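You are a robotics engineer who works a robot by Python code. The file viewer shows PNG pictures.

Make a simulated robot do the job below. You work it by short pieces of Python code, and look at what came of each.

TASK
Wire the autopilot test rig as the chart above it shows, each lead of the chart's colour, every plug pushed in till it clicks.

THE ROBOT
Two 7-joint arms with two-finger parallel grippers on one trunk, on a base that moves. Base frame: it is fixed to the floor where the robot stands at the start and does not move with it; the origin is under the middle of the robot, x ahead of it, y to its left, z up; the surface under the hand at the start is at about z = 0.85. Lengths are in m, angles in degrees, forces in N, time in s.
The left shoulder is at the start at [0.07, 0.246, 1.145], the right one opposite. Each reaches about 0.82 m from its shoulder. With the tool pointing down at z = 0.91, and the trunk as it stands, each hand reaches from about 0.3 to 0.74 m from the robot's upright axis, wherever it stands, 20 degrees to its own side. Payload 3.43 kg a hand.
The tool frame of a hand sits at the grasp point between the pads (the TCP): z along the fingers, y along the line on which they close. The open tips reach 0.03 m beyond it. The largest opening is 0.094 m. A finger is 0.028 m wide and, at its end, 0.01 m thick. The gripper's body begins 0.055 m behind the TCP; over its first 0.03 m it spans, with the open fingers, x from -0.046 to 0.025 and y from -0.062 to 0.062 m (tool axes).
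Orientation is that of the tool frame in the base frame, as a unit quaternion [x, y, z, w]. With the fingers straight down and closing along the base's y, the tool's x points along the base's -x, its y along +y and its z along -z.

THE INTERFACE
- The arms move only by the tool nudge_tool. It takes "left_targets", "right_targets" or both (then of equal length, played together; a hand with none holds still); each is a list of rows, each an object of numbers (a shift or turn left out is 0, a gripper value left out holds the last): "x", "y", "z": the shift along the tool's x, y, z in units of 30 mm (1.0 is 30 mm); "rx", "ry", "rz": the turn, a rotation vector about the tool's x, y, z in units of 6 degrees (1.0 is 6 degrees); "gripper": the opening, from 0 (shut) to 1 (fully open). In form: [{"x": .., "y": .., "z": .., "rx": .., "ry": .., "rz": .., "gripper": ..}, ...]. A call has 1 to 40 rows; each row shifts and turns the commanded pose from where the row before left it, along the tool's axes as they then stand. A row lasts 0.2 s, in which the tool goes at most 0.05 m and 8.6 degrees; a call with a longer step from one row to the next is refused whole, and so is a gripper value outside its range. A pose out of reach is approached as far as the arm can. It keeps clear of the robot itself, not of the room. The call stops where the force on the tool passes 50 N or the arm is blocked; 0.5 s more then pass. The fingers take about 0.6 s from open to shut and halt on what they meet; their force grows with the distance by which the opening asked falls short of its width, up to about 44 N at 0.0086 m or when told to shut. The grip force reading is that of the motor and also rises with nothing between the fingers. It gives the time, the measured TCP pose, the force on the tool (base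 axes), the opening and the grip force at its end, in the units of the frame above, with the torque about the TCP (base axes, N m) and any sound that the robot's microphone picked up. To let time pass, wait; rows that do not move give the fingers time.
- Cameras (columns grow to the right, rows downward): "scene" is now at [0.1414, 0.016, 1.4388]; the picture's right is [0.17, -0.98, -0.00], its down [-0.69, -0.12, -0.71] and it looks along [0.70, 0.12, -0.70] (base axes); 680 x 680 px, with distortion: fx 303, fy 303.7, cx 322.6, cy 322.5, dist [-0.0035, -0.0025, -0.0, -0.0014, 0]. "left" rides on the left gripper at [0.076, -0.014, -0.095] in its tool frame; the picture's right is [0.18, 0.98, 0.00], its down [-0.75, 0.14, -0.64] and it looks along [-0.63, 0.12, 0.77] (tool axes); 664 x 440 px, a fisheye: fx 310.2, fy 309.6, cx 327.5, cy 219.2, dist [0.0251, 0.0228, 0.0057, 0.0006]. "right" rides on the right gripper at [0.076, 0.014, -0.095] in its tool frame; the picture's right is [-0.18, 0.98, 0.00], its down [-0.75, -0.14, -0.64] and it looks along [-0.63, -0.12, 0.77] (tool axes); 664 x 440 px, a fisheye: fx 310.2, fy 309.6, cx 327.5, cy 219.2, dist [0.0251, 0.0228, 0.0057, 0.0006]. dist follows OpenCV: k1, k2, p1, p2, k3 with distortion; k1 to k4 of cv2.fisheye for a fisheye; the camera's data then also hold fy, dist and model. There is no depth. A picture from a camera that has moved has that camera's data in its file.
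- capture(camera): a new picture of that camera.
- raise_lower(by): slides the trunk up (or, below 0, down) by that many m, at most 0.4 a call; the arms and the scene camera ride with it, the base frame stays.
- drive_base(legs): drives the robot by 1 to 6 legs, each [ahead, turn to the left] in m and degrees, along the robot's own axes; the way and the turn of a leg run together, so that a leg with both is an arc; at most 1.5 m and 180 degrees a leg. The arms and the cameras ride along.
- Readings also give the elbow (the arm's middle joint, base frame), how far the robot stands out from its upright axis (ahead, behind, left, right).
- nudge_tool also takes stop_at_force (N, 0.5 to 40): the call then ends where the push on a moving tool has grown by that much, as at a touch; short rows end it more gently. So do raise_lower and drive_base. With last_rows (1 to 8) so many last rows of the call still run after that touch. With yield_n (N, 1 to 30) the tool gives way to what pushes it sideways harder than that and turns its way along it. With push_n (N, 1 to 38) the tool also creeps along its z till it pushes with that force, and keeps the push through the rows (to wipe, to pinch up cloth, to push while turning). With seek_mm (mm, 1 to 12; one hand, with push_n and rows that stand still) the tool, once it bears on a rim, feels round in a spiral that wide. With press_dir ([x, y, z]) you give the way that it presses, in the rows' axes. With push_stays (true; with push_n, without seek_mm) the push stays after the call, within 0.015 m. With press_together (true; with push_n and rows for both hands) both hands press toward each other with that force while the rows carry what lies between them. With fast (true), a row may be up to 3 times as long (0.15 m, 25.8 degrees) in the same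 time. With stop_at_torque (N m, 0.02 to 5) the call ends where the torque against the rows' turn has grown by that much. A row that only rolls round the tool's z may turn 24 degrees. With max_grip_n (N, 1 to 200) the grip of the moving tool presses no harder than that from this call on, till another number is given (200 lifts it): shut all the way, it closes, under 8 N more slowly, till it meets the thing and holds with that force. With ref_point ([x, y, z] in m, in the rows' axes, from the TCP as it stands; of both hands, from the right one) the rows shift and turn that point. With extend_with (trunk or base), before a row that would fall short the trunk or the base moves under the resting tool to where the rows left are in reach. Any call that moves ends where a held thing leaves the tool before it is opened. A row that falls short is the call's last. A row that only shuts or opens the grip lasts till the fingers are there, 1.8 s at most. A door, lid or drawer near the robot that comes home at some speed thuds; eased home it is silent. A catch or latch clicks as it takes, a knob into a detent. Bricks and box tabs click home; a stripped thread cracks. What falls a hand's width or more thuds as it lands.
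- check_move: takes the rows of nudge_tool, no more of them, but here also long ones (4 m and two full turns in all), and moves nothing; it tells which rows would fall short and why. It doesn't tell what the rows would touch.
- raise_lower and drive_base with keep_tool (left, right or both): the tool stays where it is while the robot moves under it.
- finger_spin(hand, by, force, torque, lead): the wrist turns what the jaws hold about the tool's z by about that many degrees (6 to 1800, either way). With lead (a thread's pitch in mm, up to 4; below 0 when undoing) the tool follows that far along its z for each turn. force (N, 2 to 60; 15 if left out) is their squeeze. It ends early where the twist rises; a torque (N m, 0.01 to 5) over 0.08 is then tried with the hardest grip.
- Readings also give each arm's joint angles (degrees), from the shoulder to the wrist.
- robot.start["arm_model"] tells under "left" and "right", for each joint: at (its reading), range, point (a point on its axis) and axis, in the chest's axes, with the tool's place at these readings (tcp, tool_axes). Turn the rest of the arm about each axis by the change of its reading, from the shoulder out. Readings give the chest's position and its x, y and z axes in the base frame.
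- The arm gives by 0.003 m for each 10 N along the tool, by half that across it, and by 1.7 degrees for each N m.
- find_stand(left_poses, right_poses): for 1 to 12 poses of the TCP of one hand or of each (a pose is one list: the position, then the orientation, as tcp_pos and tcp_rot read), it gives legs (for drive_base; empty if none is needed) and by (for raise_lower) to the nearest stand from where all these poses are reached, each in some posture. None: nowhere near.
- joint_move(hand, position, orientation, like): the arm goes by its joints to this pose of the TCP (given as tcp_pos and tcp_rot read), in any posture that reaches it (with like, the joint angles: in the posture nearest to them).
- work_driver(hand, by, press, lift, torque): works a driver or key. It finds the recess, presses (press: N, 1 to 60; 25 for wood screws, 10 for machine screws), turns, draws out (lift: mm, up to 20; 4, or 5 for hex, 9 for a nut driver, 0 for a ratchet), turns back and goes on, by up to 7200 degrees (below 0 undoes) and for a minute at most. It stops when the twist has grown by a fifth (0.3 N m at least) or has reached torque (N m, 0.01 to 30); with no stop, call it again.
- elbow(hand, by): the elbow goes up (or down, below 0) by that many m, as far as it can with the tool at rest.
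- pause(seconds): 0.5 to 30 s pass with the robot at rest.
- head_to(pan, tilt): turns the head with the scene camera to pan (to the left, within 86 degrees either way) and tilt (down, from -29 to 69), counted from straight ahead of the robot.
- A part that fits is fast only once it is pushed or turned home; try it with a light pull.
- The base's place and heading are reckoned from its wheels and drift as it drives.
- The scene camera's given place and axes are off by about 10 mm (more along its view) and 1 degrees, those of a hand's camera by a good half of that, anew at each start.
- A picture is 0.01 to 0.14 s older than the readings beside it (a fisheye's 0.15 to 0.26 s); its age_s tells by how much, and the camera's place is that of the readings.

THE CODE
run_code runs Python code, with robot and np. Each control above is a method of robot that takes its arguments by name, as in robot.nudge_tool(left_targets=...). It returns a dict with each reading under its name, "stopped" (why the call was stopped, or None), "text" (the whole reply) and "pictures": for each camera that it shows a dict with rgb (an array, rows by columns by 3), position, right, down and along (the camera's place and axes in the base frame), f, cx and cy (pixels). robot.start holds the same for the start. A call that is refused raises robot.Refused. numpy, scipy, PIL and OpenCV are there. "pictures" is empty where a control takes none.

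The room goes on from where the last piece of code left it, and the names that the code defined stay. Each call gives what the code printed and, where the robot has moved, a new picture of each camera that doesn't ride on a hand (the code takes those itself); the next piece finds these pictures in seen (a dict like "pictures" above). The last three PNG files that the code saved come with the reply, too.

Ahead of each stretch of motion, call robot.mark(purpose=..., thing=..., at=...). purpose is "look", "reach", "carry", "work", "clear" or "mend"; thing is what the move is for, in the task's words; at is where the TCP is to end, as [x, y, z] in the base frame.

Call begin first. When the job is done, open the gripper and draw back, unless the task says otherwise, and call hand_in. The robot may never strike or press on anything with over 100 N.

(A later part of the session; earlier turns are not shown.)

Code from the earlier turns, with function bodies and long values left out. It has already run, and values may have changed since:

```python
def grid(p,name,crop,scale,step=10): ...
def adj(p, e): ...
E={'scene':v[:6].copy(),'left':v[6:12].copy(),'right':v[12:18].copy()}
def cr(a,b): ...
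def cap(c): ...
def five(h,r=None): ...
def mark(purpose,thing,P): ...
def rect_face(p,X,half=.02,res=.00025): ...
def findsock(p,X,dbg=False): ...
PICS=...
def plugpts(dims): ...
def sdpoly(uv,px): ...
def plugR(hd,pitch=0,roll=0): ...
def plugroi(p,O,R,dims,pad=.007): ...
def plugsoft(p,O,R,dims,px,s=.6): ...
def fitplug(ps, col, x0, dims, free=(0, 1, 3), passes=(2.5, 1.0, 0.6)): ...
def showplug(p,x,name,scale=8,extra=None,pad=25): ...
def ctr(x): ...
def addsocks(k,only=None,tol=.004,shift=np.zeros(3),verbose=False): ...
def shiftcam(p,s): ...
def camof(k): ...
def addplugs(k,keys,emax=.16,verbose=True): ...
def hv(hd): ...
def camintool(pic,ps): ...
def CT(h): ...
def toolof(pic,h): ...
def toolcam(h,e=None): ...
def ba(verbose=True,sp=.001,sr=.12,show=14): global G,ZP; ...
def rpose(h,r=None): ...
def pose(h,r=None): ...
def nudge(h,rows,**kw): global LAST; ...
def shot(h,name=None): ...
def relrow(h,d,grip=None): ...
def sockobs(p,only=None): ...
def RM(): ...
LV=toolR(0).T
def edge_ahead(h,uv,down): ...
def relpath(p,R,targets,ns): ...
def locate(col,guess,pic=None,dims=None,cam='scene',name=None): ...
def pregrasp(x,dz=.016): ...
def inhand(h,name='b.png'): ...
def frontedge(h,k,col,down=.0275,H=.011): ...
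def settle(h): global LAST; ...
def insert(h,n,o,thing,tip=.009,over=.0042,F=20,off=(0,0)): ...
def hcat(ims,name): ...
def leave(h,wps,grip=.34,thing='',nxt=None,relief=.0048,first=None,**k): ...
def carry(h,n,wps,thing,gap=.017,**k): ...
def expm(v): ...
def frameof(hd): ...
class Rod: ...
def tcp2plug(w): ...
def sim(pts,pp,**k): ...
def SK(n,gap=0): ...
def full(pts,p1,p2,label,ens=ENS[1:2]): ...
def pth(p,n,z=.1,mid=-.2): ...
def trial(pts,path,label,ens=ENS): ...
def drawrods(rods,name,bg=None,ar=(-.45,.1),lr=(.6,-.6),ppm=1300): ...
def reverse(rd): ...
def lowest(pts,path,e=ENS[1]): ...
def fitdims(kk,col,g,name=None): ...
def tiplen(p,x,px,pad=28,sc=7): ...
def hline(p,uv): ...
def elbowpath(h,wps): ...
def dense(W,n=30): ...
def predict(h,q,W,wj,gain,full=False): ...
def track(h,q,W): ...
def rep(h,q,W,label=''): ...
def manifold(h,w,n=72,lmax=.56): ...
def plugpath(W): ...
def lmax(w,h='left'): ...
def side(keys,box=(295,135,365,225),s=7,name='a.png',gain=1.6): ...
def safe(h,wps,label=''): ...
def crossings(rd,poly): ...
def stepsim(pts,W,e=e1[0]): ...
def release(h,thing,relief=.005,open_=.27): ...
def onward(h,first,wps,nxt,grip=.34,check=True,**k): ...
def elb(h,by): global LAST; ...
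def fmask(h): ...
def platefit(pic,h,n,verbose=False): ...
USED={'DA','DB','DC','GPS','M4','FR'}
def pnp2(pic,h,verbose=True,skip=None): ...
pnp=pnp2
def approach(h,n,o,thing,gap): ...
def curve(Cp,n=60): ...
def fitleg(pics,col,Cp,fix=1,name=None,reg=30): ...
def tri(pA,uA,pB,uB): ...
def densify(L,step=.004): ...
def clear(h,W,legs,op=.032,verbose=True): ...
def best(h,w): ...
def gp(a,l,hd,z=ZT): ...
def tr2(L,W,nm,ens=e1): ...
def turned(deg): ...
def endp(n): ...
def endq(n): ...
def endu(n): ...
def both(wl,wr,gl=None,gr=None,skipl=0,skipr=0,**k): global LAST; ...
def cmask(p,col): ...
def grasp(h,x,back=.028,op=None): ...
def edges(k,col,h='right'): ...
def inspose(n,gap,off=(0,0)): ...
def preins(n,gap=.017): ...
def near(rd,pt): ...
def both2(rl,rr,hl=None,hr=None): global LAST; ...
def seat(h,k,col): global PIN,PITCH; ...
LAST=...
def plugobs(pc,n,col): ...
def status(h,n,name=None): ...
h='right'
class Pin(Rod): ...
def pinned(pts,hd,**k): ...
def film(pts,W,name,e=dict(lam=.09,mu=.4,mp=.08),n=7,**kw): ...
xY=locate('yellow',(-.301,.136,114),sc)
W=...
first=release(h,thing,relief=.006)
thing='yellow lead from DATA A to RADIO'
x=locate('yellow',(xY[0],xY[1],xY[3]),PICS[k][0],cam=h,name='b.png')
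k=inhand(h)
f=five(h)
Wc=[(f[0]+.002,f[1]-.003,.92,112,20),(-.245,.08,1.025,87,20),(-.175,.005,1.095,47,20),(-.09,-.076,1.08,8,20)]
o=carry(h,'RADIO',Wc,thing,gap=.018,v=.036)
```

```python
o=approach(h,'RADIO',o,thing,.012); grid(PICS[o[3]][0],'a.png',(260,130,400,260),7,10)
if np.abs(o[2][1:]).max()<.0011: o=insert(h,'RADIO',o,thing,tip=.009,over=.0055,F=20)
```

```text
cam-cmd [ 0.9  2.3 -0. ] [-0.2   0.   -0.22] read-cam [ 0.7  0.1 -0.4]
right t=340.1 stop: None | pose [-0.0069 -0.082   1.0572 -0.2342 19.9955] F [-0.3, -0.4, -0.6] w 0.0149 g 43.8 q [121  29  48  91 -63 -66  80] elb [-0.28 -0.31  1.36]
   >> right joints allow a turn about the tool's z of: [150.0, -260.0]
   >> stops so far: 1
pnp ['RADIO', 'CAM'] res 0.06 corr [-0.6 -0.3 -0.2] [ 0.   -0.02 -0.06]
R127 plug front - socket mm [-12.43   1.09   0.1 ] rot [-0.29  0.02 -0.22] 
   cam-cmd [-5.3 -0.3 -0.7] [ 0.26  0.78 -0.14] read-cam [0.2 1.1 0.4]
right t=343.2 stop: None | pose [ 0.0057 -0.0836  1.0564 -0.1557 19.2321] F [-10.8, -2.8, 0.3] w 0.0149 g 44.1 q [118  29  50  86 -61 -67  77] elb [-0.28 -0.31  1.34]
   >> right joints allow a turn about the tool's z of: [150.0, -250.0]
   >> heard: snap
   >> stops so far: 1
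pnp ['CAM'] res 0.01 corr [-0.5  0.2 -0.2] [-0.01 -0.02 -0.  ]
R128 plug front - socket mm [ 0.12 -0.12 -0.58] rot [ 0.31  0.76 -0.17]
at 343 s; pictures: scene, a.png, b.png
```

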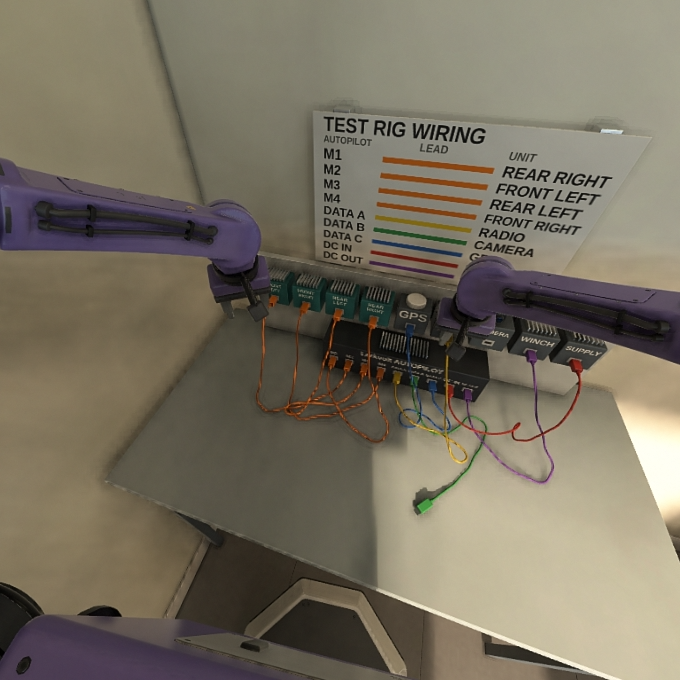

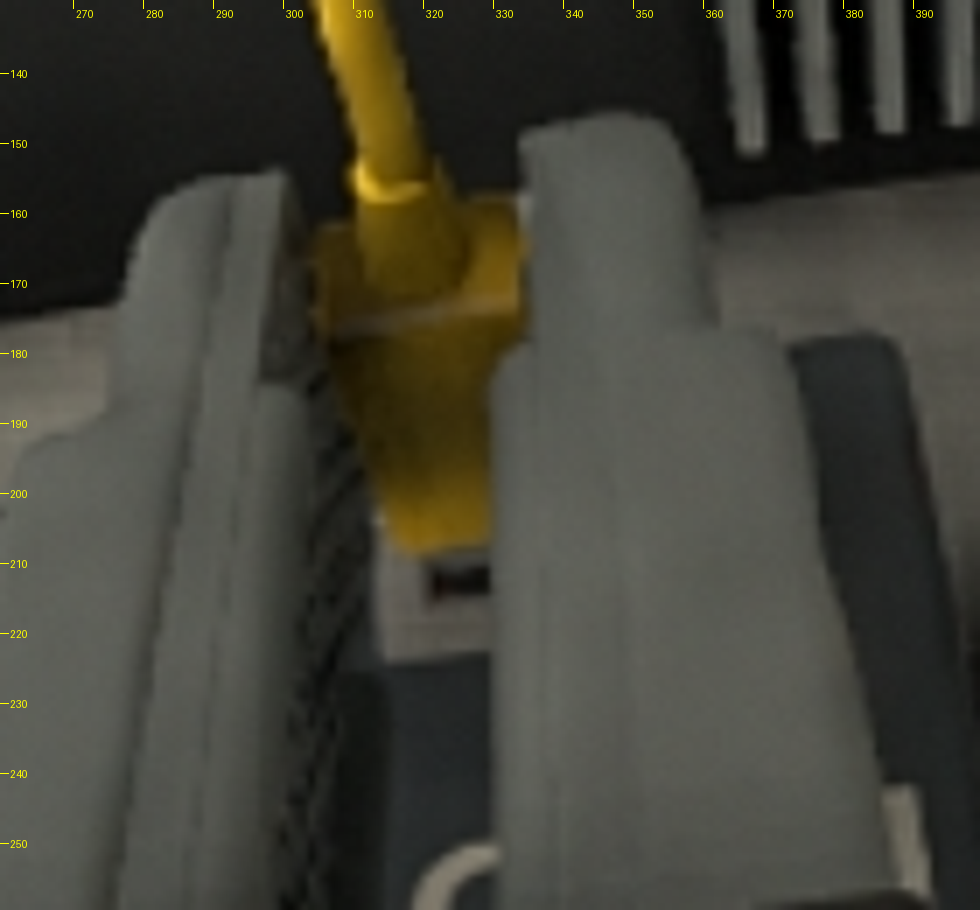

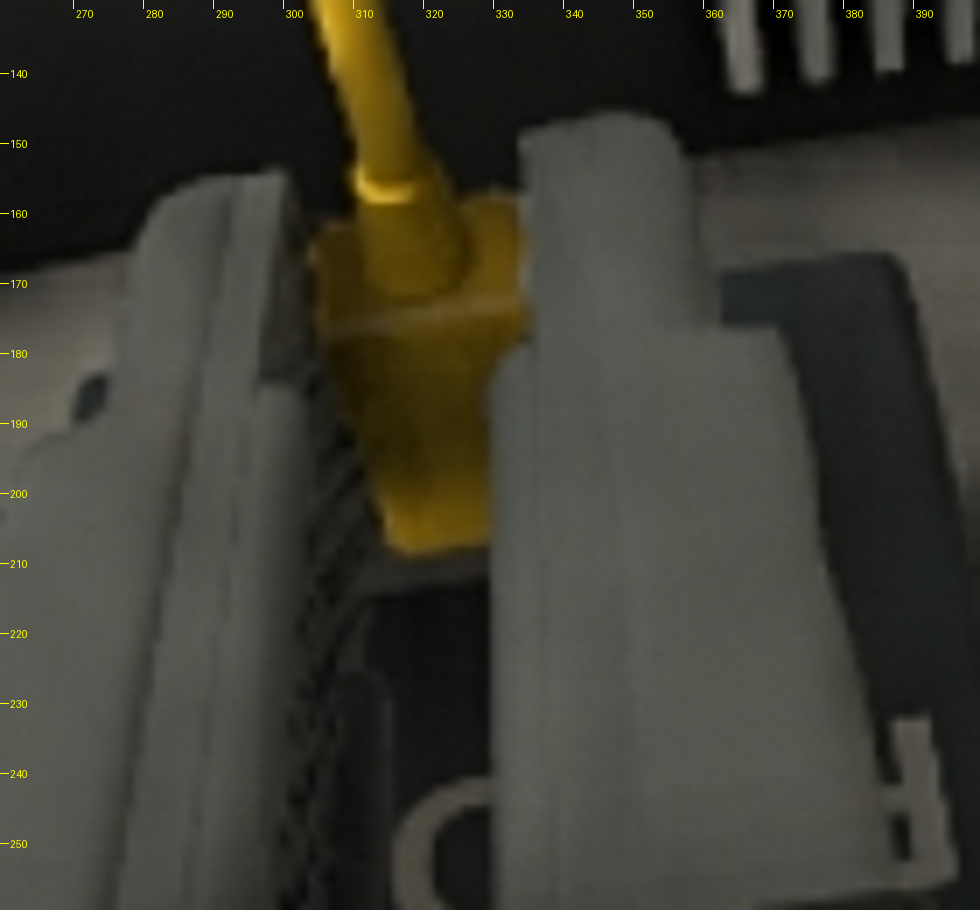

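```python
USED.add('RADIO'); sc=cap('scene'); S_=adj(sc,E['scene'])
xG=locate('green',(-.28,-.086,135),sc,name='c.png')
grid(sc,'a.png',(380,330,610,530),5,10); k=shot(h,'b.png')
```

```text
plug green [-0.2793 -0.0849] head 134.7 err 0.15
at 343 s; pictures: c.png, a.png, b.png
```

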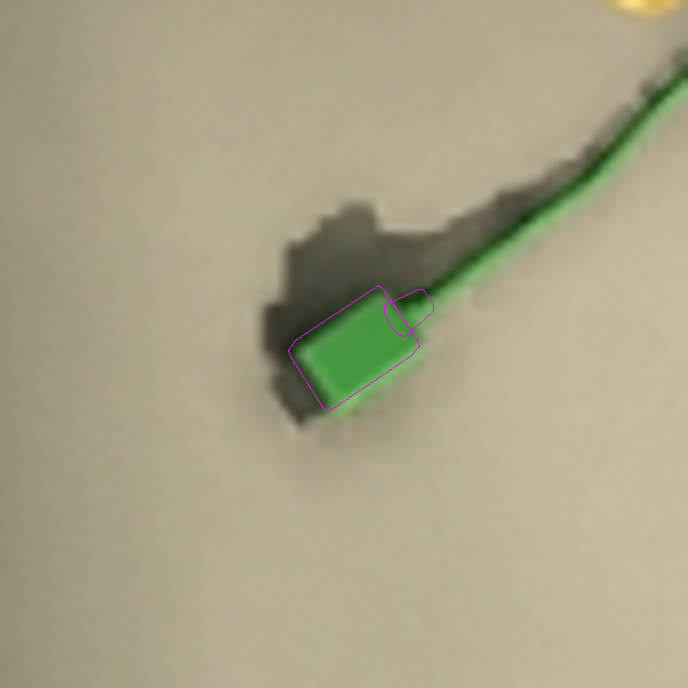

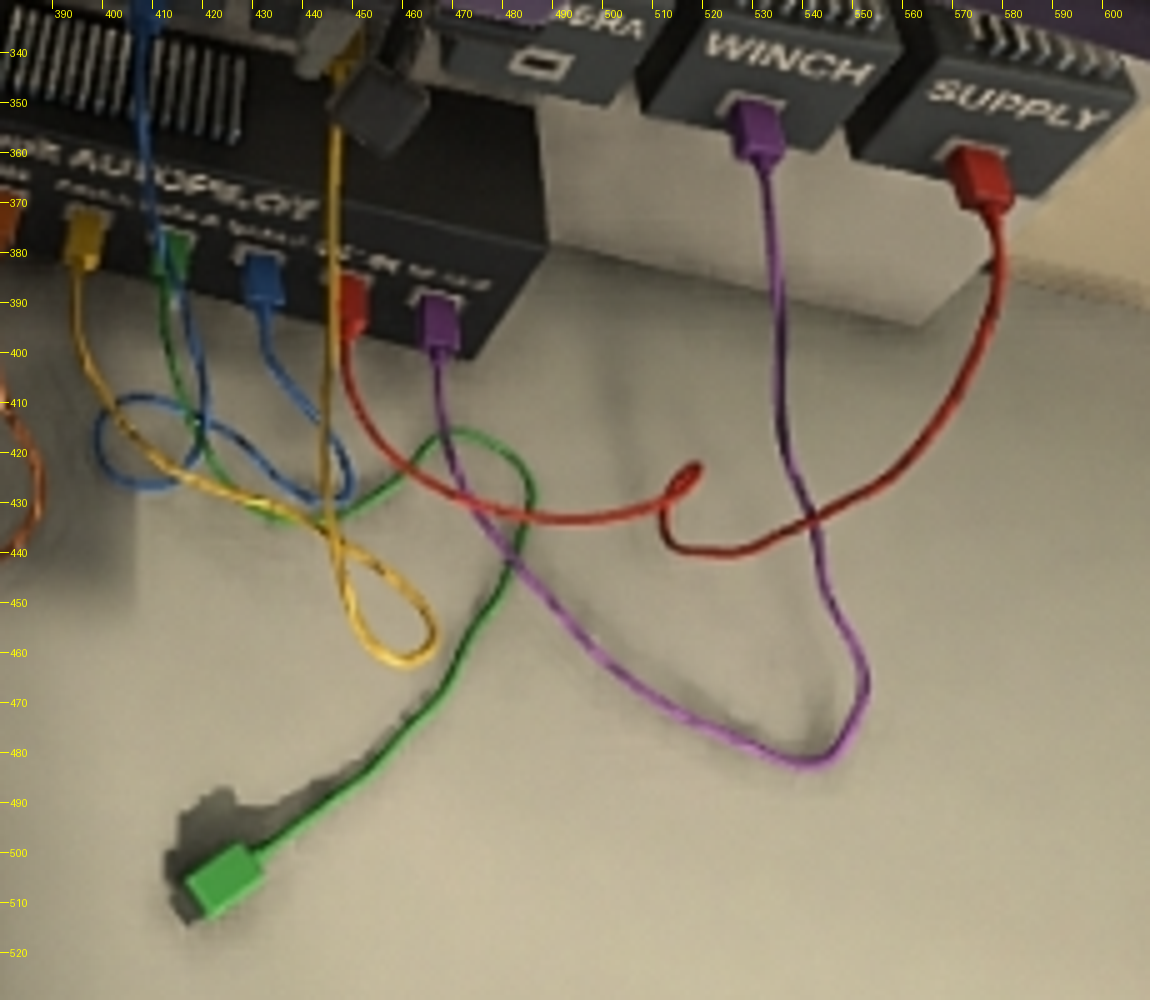

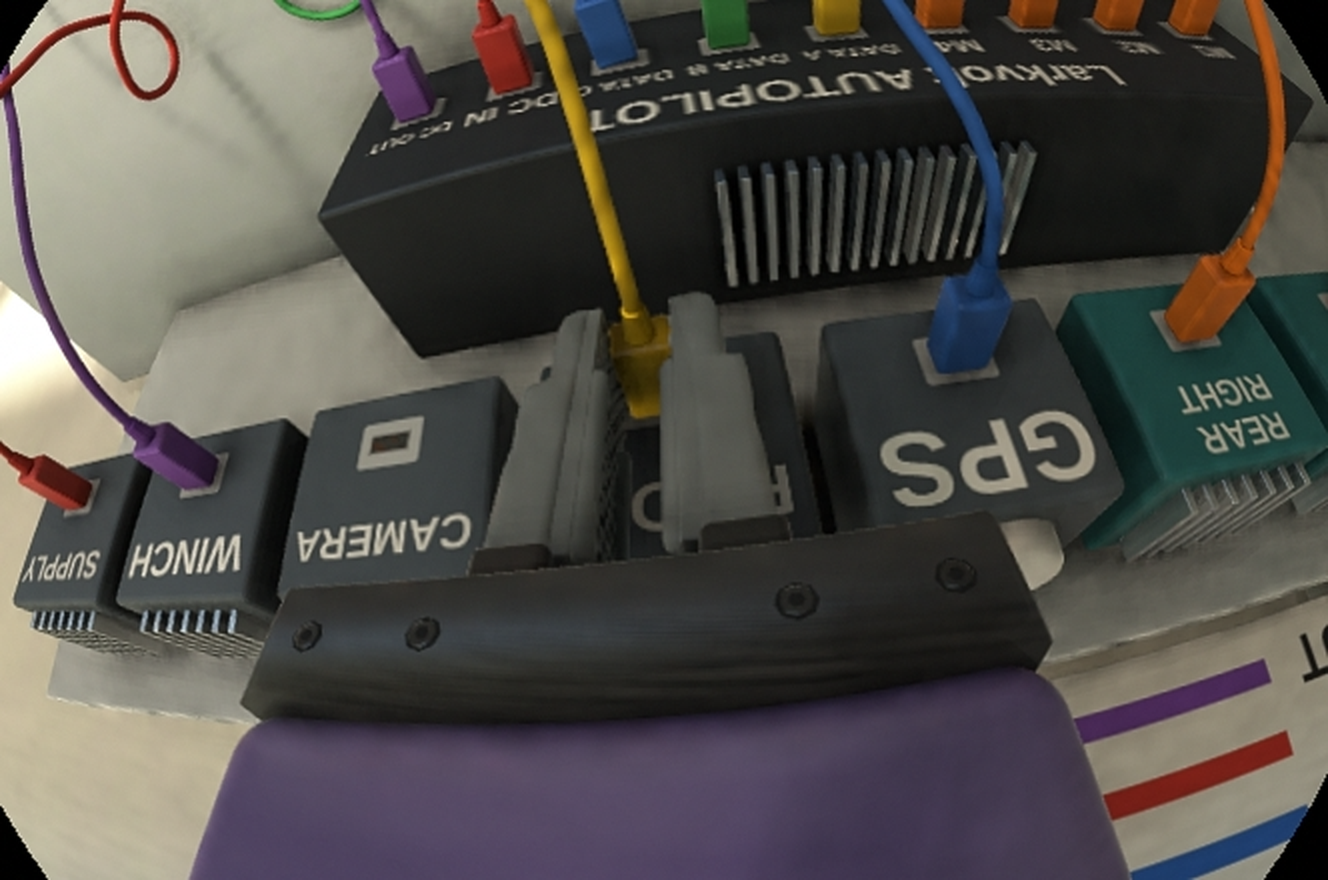

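```python
pR=adj(PICS['R126'][0],E[h])
redS=[(447,398),(453,416),(470,429),(492,433),(511,430),(519,423),(512,432),(514,439),(527,440),(542,433),(560,423),(575,398),(579,375)]
T=tri(S_,redS,pR,np.array([(150,10),(140,70),(165,117),(195,75),(160,38),(90,55),(30,115),(2,160)])/2); print(np.round(T,3))
redleg=np.array([(-.034,-.126,.893),(-.09,-.15,.89),(-.10,-.21,.90)]+[tuple(t[:3]) for t in T]+[(-.05,-.33,1.0),(0,-.336,1.029)])
yleg=np.array([(0,-.084,1.029),(-.045,-.09,1.005),(-.085,-.105,.95),(-.125,-.125,.895),(-.165,-.15,.856),(-.13,-.16,.855)])
pleg=np.array([(0,-.252,1.029),(-.04,-.258,1.0),(-.085,-.28,.94),(-.14,-.32,.88),(-.16,-.30,.855),(-.11,-.21,.86)])
f=five(h); first=(f[0]-.0215,f[1],f[2]+.036,f[3],f[4]); pg=pregrasp(xG); print(pg)
W=[first,(-.10,-.088,1.10,28,20),(-.20,-.098,1.05,80,20),(-.252,-.105,.97,124,20),(pg[0],pg[1],.925,pg[3],20),pg]
Q,el=rep(h,LAST['right_joint angles'],[tuple(f)]+W,'reach'); g=gp(xG[0],xG[1],xG[3]); c_=clear(h,W+[g],[redleg,yleg,pleg])
grn=np.array([(-.279,-.085),(-.255,-.11),(-.21,-.15),(-.16,-.183),(-.10,-.208),(-.055,-.213),(-.04,-.195),(-.055,-.17),(-.095,-.14),(-.112,-.10),(-.09,-.062),(-.034,-.042),(0,-.042)]); print(np.linalg.norm(np.diff(grn,axis=0),axis=1).sum())
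V=dict(A=[(g[0],g[1],.92,132,20),(-.235,-.12,1.01,100,20),(-.175,-.15,1.08,55,20),(-.09,-.166,1.075,8,20)])
for nm,Wc in V.items(): rep(h,Q[-1],[g]+Wc+[preins('CAM',.02),preins('CAM',-.005)],nm); c_=clear(h,[g]+Wc+[preins('CAM',0)],[redleg,yleg,pleg],op=.015)
sn=film(grn,[g]+V['A']+[preins('CAM',0)],'a.png',n=7)
```

```text
[[-0.1   -0.233  0.919  0.001]
 [-0.083 -0.257  0.913  0.   ]
 [-0.037 -0.34   0.827  0.   ]
 [-0.06  -0.271  0.871  0.   ]
 [-0.088 -0.247  0.906  0.   ]
 [-0.096 -0.284  0.902  0.   ]
 [-0.094 -0.296  0.935  0.   ]
 [-0.089 -0.305  0.952  0.   ]]
(np.float64(-0.25959284905156105), np.float64(-0.10478822949415513), 0.899, np.float64(134.72344260285504), 20)
reach margins [ 41  52  90  15 100  93  92] q6 [-71. -64.] elb l max -0.309 end [ 96  56  55 120 -64 -64 -56] [-0.33 -0.42  1.24]
35f 42f 48f 54f 60f 65f 70f 73f 77f 79f 82f 84f 86f 89f 93f 96f 99f 103f 106f 108f 110f 111f 112f 113f 114f 115f 116f 116f 116f 116f 116f 114f 113f 110b 105b 97b 87b 76c
0.5484700166055984
A margins [42 67 91 13 92 88 94] q6 [-76. -62.] elb l max -0.377 end [116  44  54  90 -67 -71  71] [-0.3  -0.38  1.32]
76c 87b 95b 101b 106b 111b 114f 115f 117f 119f 121f 123f 124f 126f 129f 130f 130f 129f 128f 127f 126f 124f 121f 118f 116f 114f 113f 110f 105f 100f 95f 90f 85f 80f 76f 72f 68f 64f 62f 64f
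[ -0.27  -0.08   0.08 122.18] low part [[-0.13, -0.2], [-0.11, -0.08]] minz 0.000
[-0.24 -0.09  0.14 96.89] low part [[-0.11, -0.21], [-0.12, -0.09]] minz -0.000
[-0.2  -0.11  0.18 73.89] low part [[-0.12, -0.22], [-0.11, -0.15]] minz 0.001
[-0.15 -0.13  0.2  50.75] low part [[-0.14, -0.22], [-0.11, -0.17]] minz 0.001
[-0.11 -0.15  0.2  25.07] low part [[-0.14, -0.22], [-0.11, -0.17]] minz 0.000
[-0.06 -0.16  0.2   8.43] low part [[-0.14, -0.21], [-0.11, -0.17]] minz -0.000
[ 0.03 -0.17  0.18 -0.  ] low part [[-0.11, -0.22], [-0.1, -0.16]] minz -0.001
at 343 s; pictures: a.png
```

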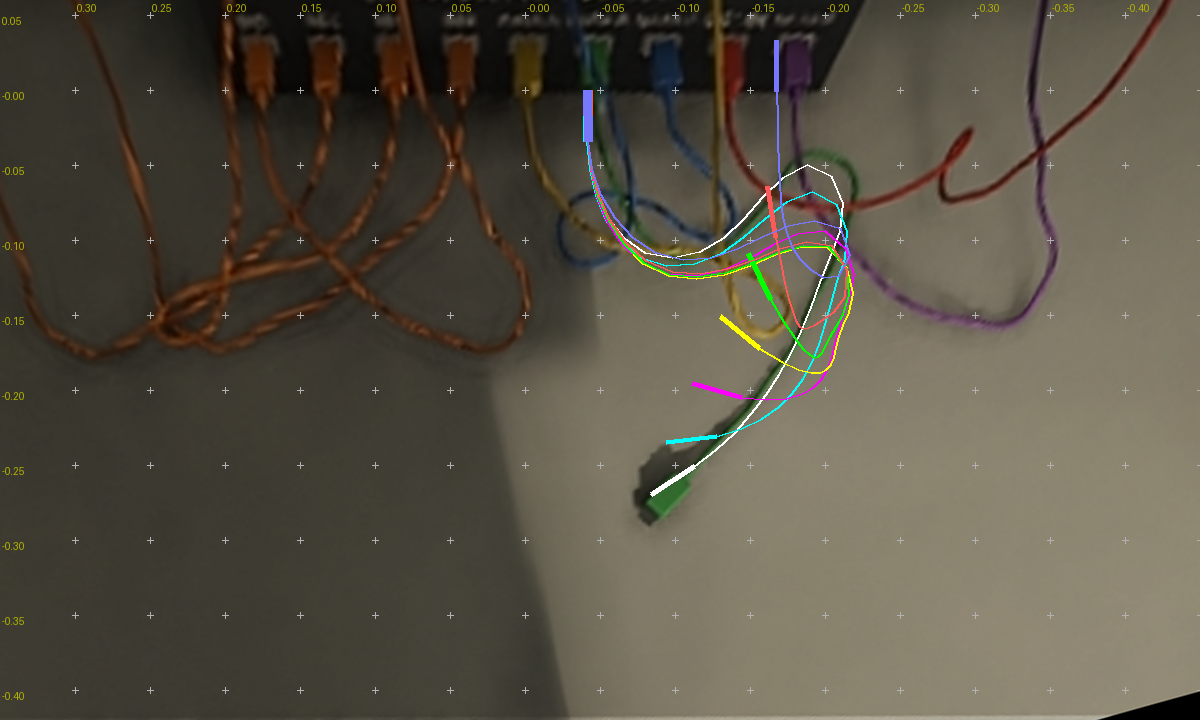

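```python
first=release(h,thing,relief=.005)
thing='green lead from DATA B to CAMERA'
onward(h,first,W[1:],thing,grip=.34)
k=shot(h,'a.png'); x=locate('green',(xG[0],xG[1],xG[3]),PICS[k][0],cam=h,name='b.png')
```

```text
cam-cmd [ 4.5 -0.9  0.8] [-0.45 -0.71 -0.06] read-cam [ 0.9  1.8 -1.5]
 margins [ 41  52  90  15 100  94  92] q6 [-70. -64.] elb l max -0.311 end [ 96  56  55 120 -64 -64 -55] [-0.32 -0.42  1.24]
   cam-cmd [-1.4 -0.5 -1.2] [ 0.22 -0.03  0.34] read-cam [1.3 2.3 0.8]
right t=348.8 stop: None | pose [ -0.261   -0.1053   0.8978 135.0608  20.1352] F [0.3, -0.8, 1.5] w 0.0318 g 0.1 q [ 97  56  54 121 -64 -63 -56] elb [-0.32 -0.42  1.24]
   >> right joints allow a turn about the tool's z of: [330.0, -120.0]
   >> stops so far: 1
plug green [-0.2811 -0.0863] head 136.1 err 0.06
at 349 s; pictures: scene, a.png, b.png
```

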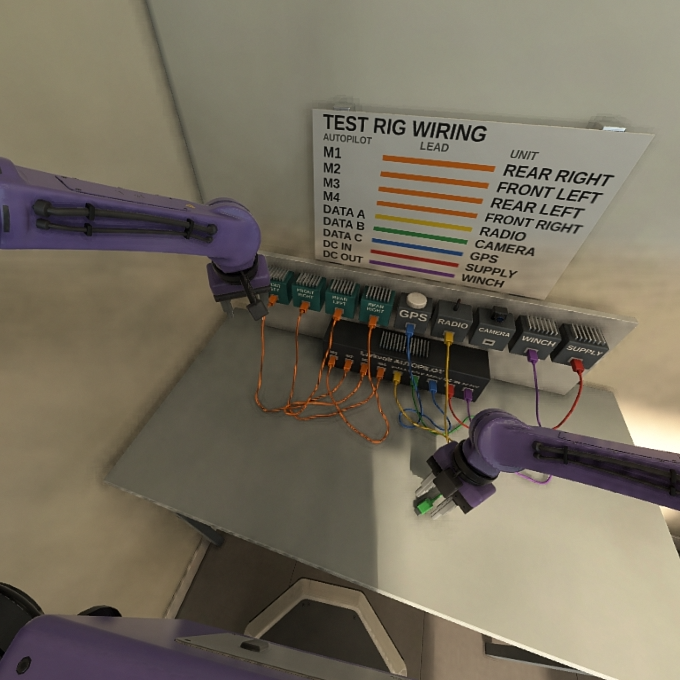

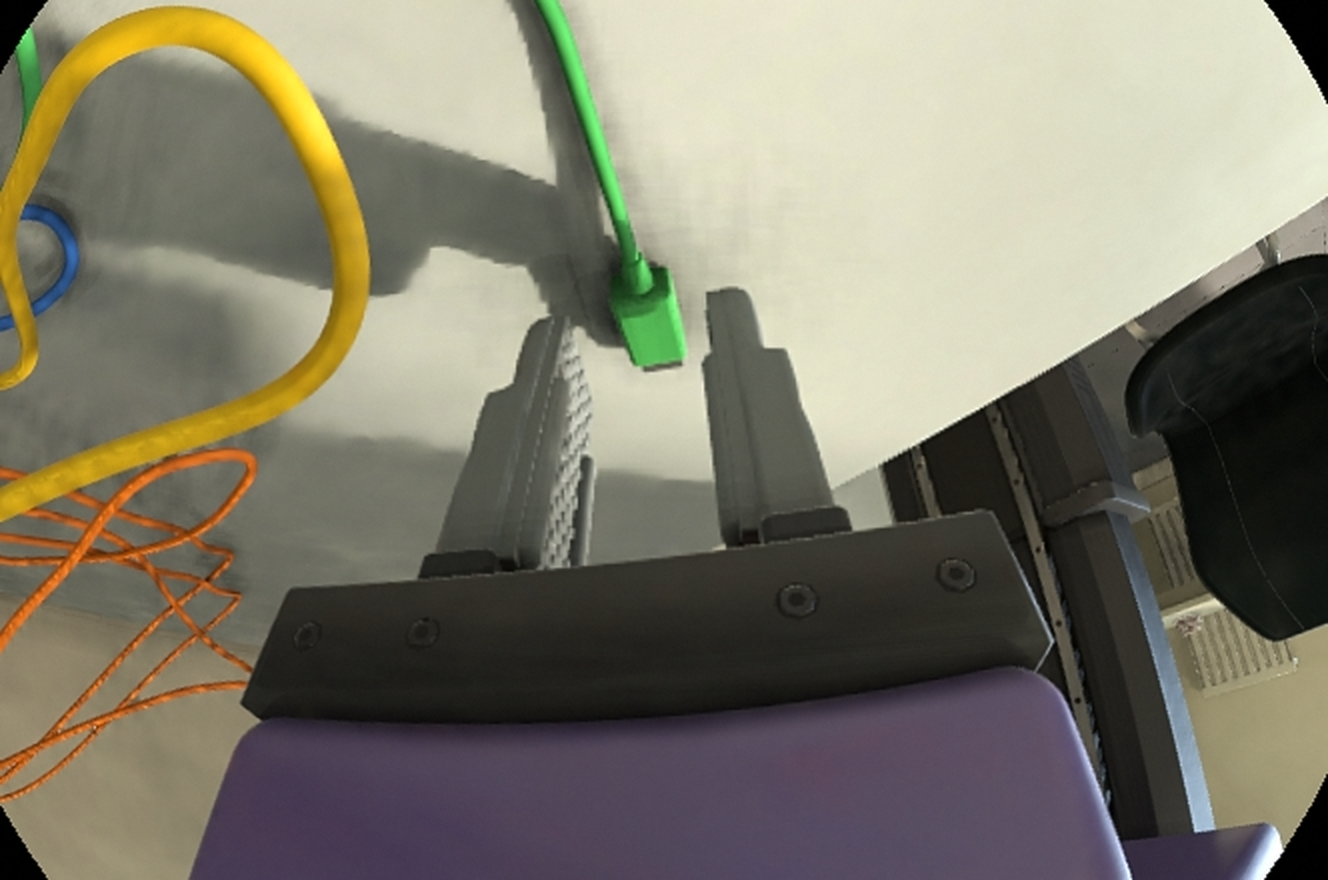

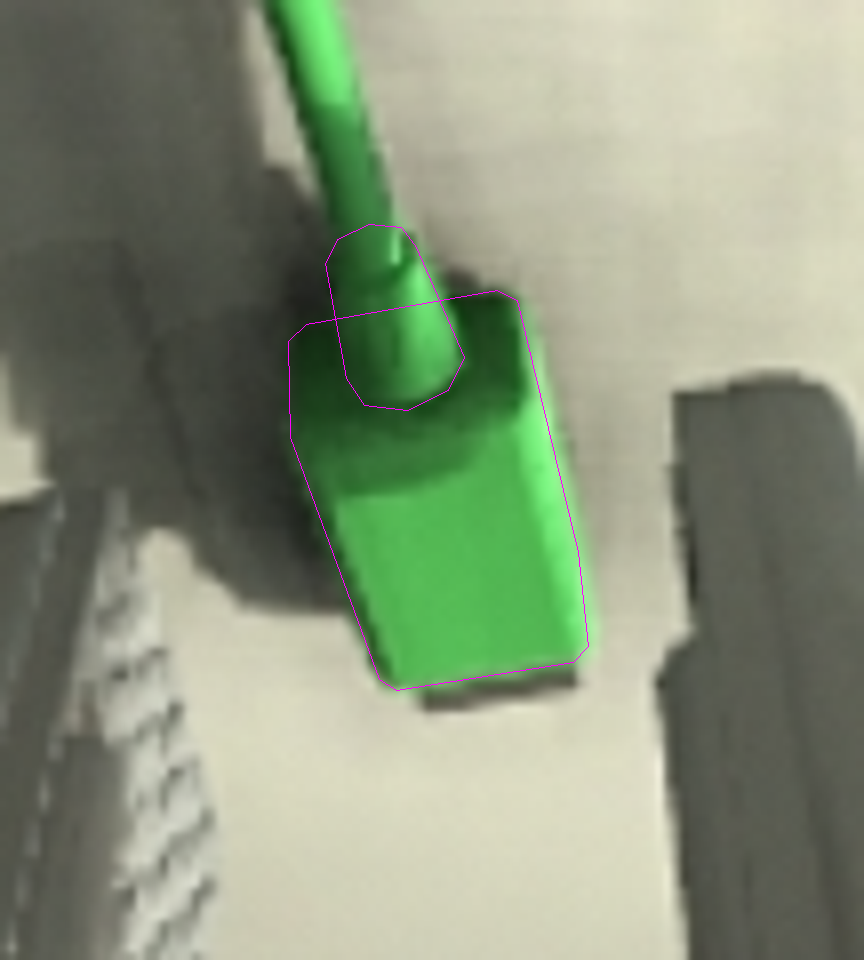

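```python
grasp(h,x,back=.0285); settle(h); k=inhand(h); seat(h,k,'green'); print(np.round(five(h),4))
```

```text
cam-cmd [2.8 1.1 6.5] [ 0.16  0.16 -0.15] read-cam [-0.6  0.2 -1.4]
right t=352.0 stop: None | pose [ -0.2578  -0.105    0.8839 135.9269  20.2253] F [-0.7, -0.8, 0.8] w 0.015 g 44.6 q [ 95  54  53 119 -65 -61 -58] elb [-0.32 -0.42  1.23]
   >> right joints allow a turn about the tool's z of: [330.0, -120.0]
   >> a touch in row 8; it went on from row 11
   >> stops so far: 1
front 0.0298 rear 0.0026 len 0.0272 -> pitch 1.4 [ 0.0292  0.     -0.0271]
[ -0.2577  -0.105    0.8839 135.9239  20.2306]
at 353 s; pictures: scene, b.png
```

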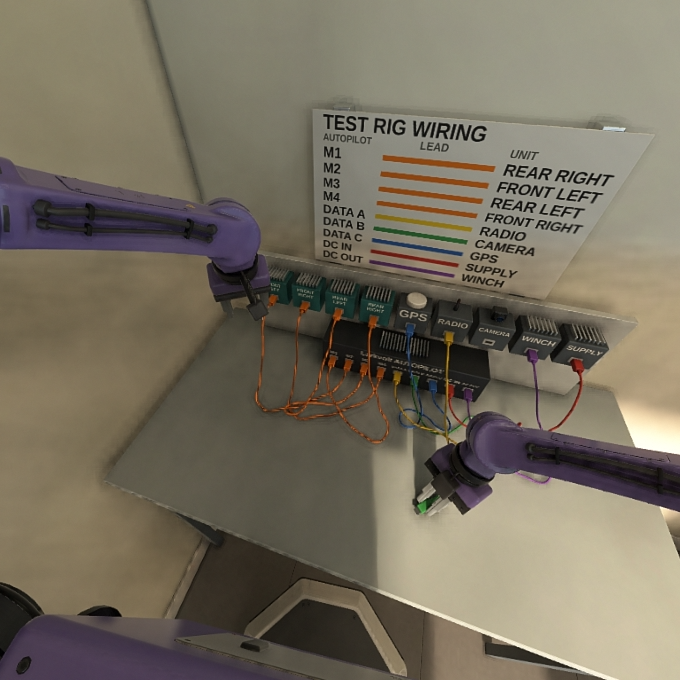

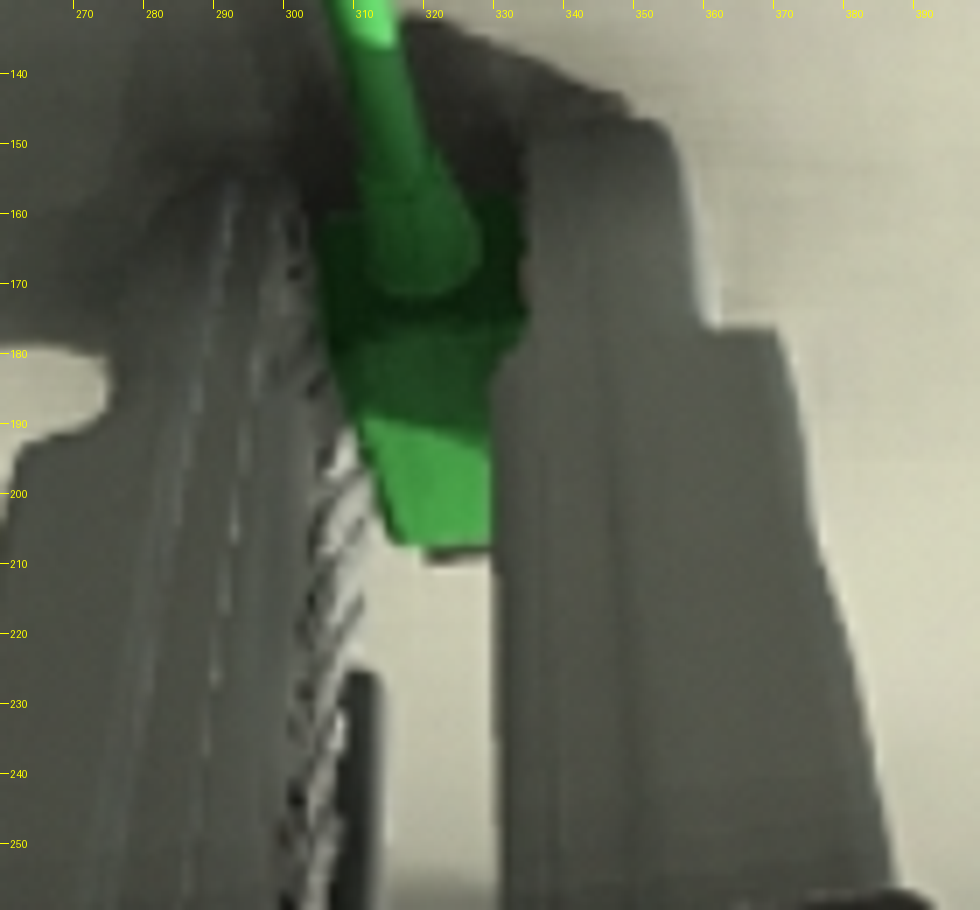

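```python
PITCH=0.; PIN=LV@np.array([.0298,0,-.0278]); f=five(h)
Wc=[(f[0]-.001,f[1],.925,135,20),(-.24,-.118,1.015,103,20),(-.175,-.15,1.085,56,20),(-.09,-.166,1.076,8,20)]
assert safe(h,Wc+[preins('CAM',.018)])
o=carry(h,'CAM',Wc,thing,gap=.018,v=.036); print(np.round(edges(o[3],'green'),4))
```

```text
margins [38 69 93 11 94 88 95] q6 [-76. -62.] elb l max -0.387 end [121  46  50  97 -68 -70  74] [-0.31 -0.39  1.33]
   cam-cmd [-1.5 -1.5  1.9] [-0.12 -0.25 -0.16] read-cam [ 1.3 -0.5 -2.1]
right t=357.6 stop: None | pose [-0.0141 -0.1694  1.0587 -0.1602 20.2487] F [0.8, 0.5, -0.6] w 0.0145 g 43.9 q [122  46  50  98 -68 -70  74] elb [-0.32 -0.39  1.33]
   >> right joints allow a turn about the tool's z of: [180.0, -250.0]
   >> stops so far: 1
pnp ['CAM'] res 0.01 corr [-0.4 -0.5  0. ] [ 0.01 -0.01 -0.  ]
R132 plug front - socket mm [-19.73  -1.98   1.55] rot [-0.13 -0.23 -0.17] 
[207.0993 156.0722   0.0291   0.002    0.0271  -1.5386]
at 358 s; pictures: scene, a.png, b.png
```

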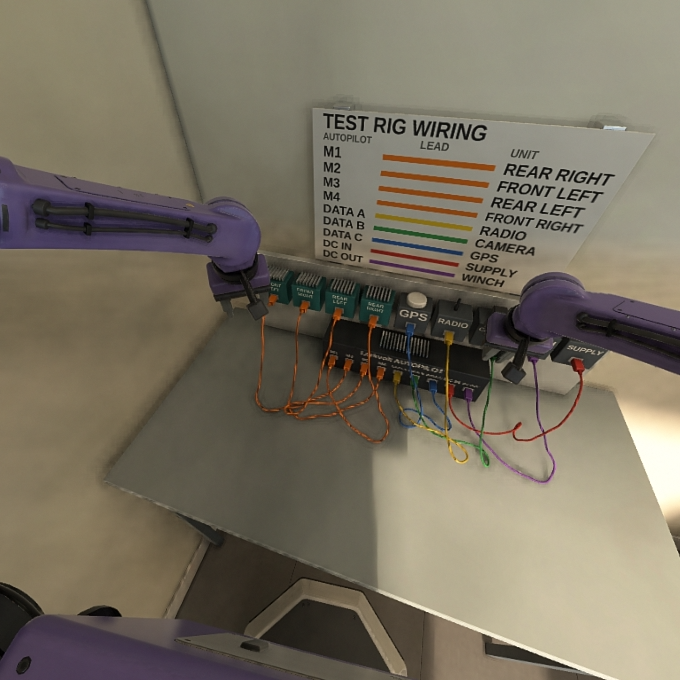

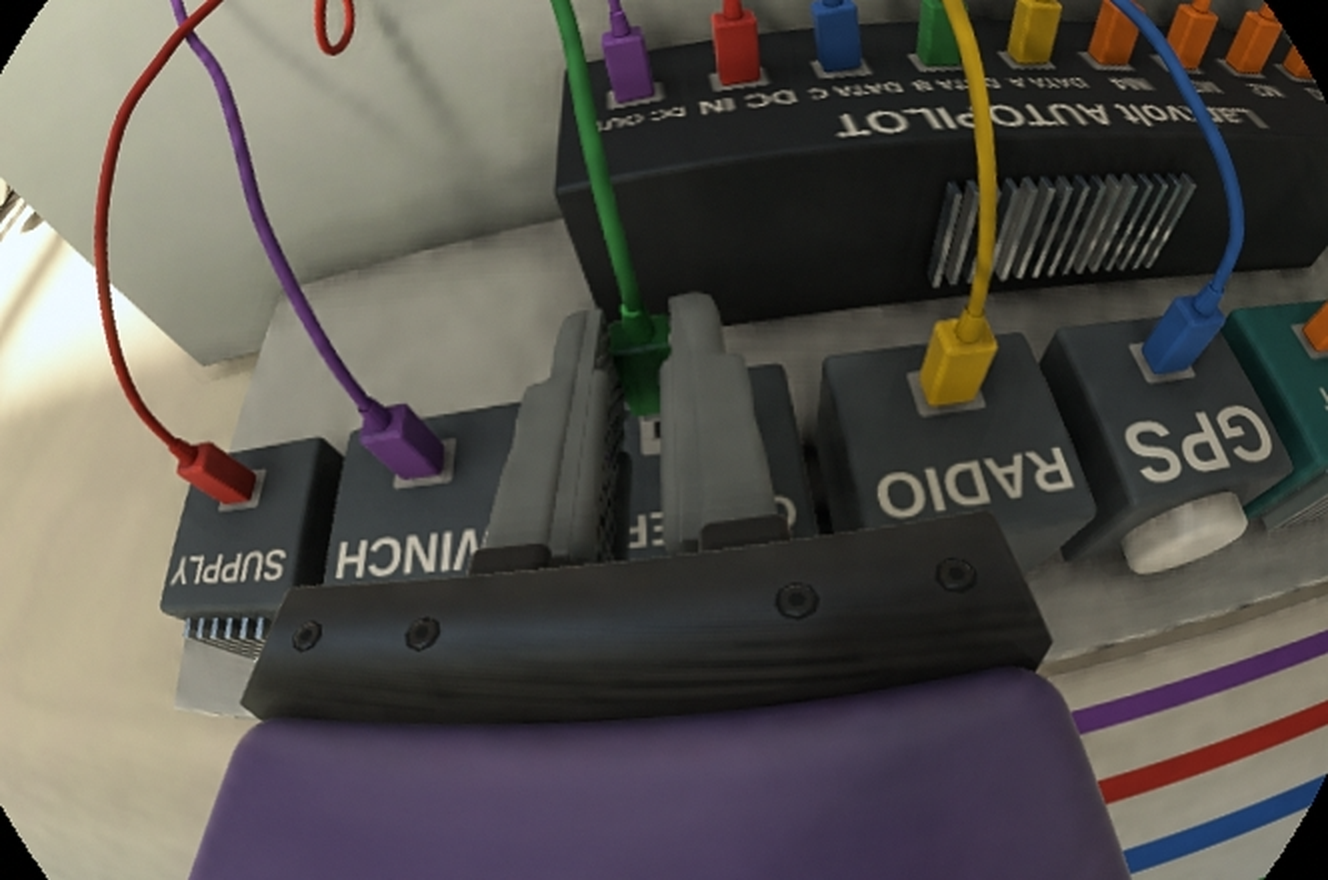

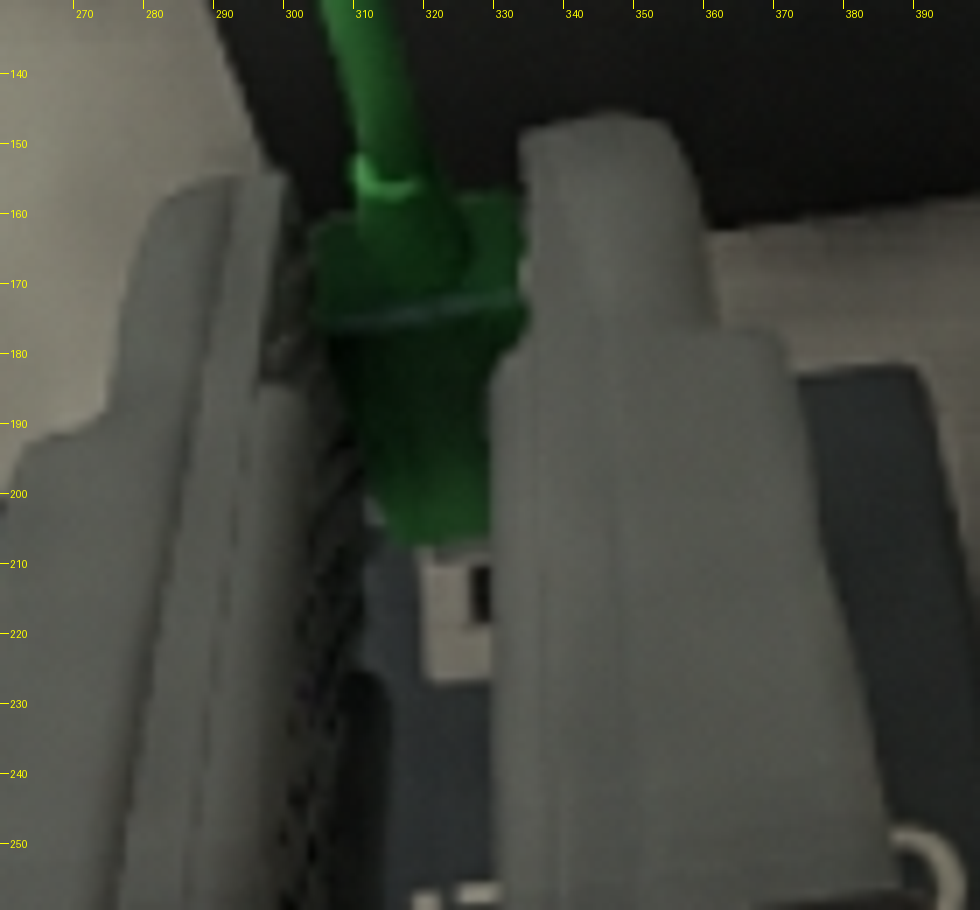

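```python
PIN=LV@np.array([.0294,0,-.0278])
pc=pnp(PICS[o[3]][0],h,verbose=False)[2]; print(plugobs(pc,'WINCH','purple'),plugobs(pc,'RADIO','yellow'))
o=approach(h,'CAM',o,thing,.013); grid(PICS[o[3]][0],'b.png',(260,130,400,260),7,10)
r_=pnp(PICS[o[3]][0],h,verbose=False); pc=r_[2] if r_ else adj(PICS[o[3]][0],E[h]); print(plugobs(pc,'WINCH','purple'),plugobs(pc,'RADIO','yellow'))
```

```text
(array([-1.13, -0.49]), 0.11) (array([ 0.75, -0.61]), 0.18)
   cam-cmd [ 0.6  0.6 -0.8] [-0.09 -0.16 -0.05] read-cam [ 0.5 -0.7 -0.5]
right t=359.0 stop: None | pose [-0.0063 -0.167   1.0565 -0.0428 20.1727] F [0.2, 0.1, 0.5] w 0.0145 g 44.0 q [121  45  50  96 -68 -69  73] elb [-0.31 -0.38  1.33]
   >> right joints allow a turn about the tool's z of: [180.0, -250.0]
   >> stops so far: 1
no sockets
R133 plug front - socket mm [-12.01   0.9   -0.28] rot [-0.08 -0.17 -0.04] (by pose only)
no sockets
(array([-0.43, -0.74]), 0.1) (array([ 1.5 , -0.96]), 0.16)
at 359 s; pictures: scene, b.png
```

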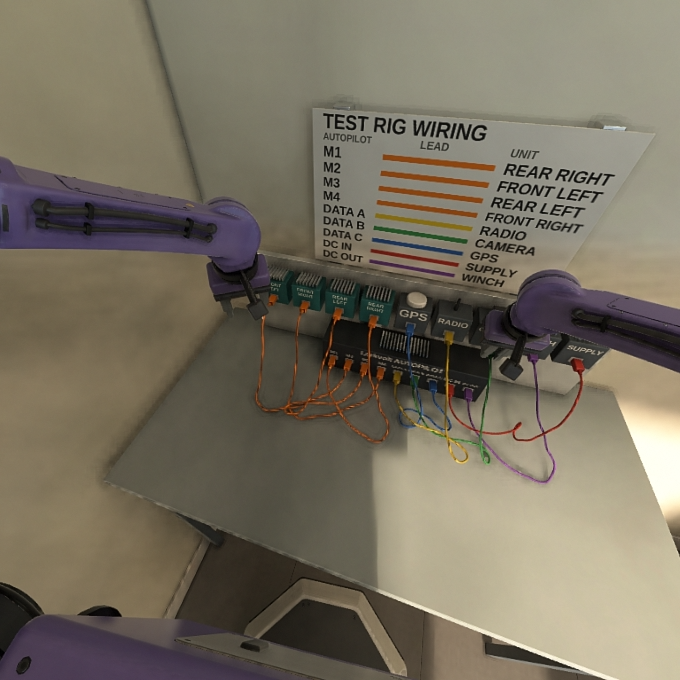

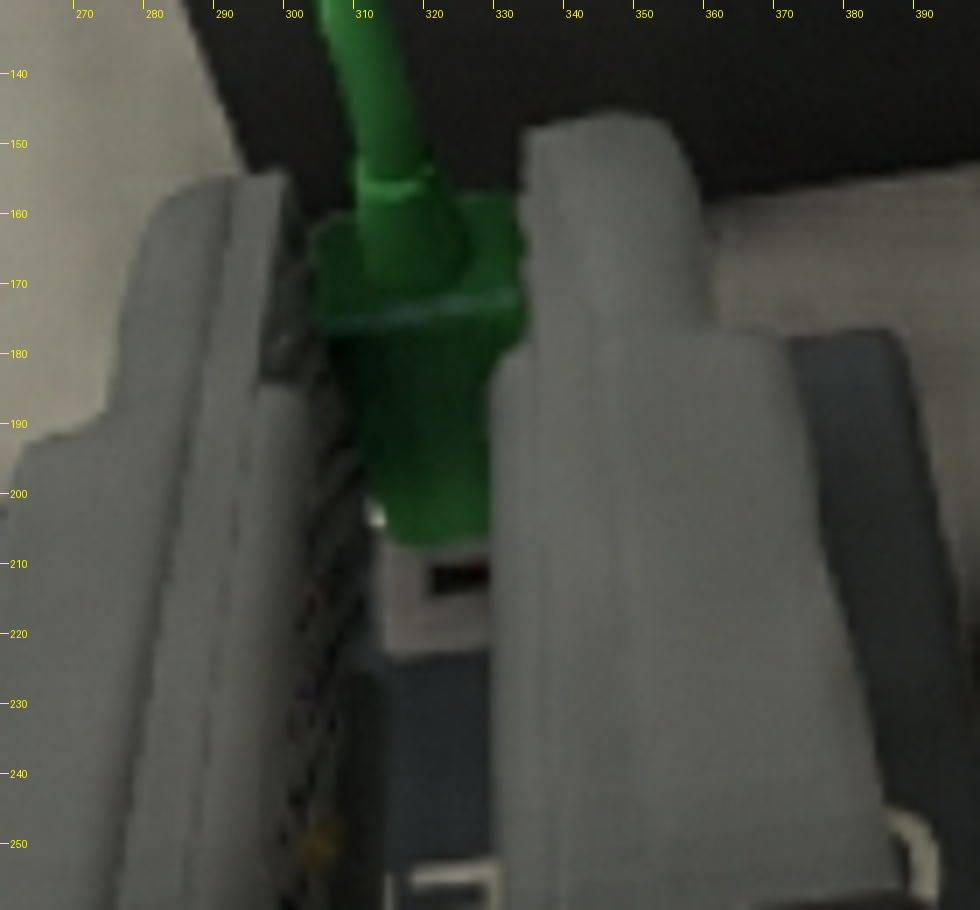

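```python
o=insert(h,'CAM',o,thing,tip=.009,over=.006,F=20,off=(.0002,0))
```

```text
cam-cmd [-6.1  0.3  0.6] [ 0.1   1.09 -0.09] read-cam [-0.4  1.5 -0. ]
right t=362.2 stop: None | pose [ 0.0057 -0.1674  1.0574 -0.0886 18.9061] F [-13.2, -5.2, 1.6] w 0.0145 g 44.1 q [119  42  51  90 -64 -70  70] elb [-0.3  -0.37  1.33]
   >> right joints allow a turn about the tool's z of: [180.0, -240.0]
   >> heard: snap
   >> stops so far: 1
no sockets
R134 plug front - socket mm [-0.63  0.54  0.05] rot [ 0.1   1.09 -0.09] (by pose only)
at 362 s; pictures: scene, b.png
```

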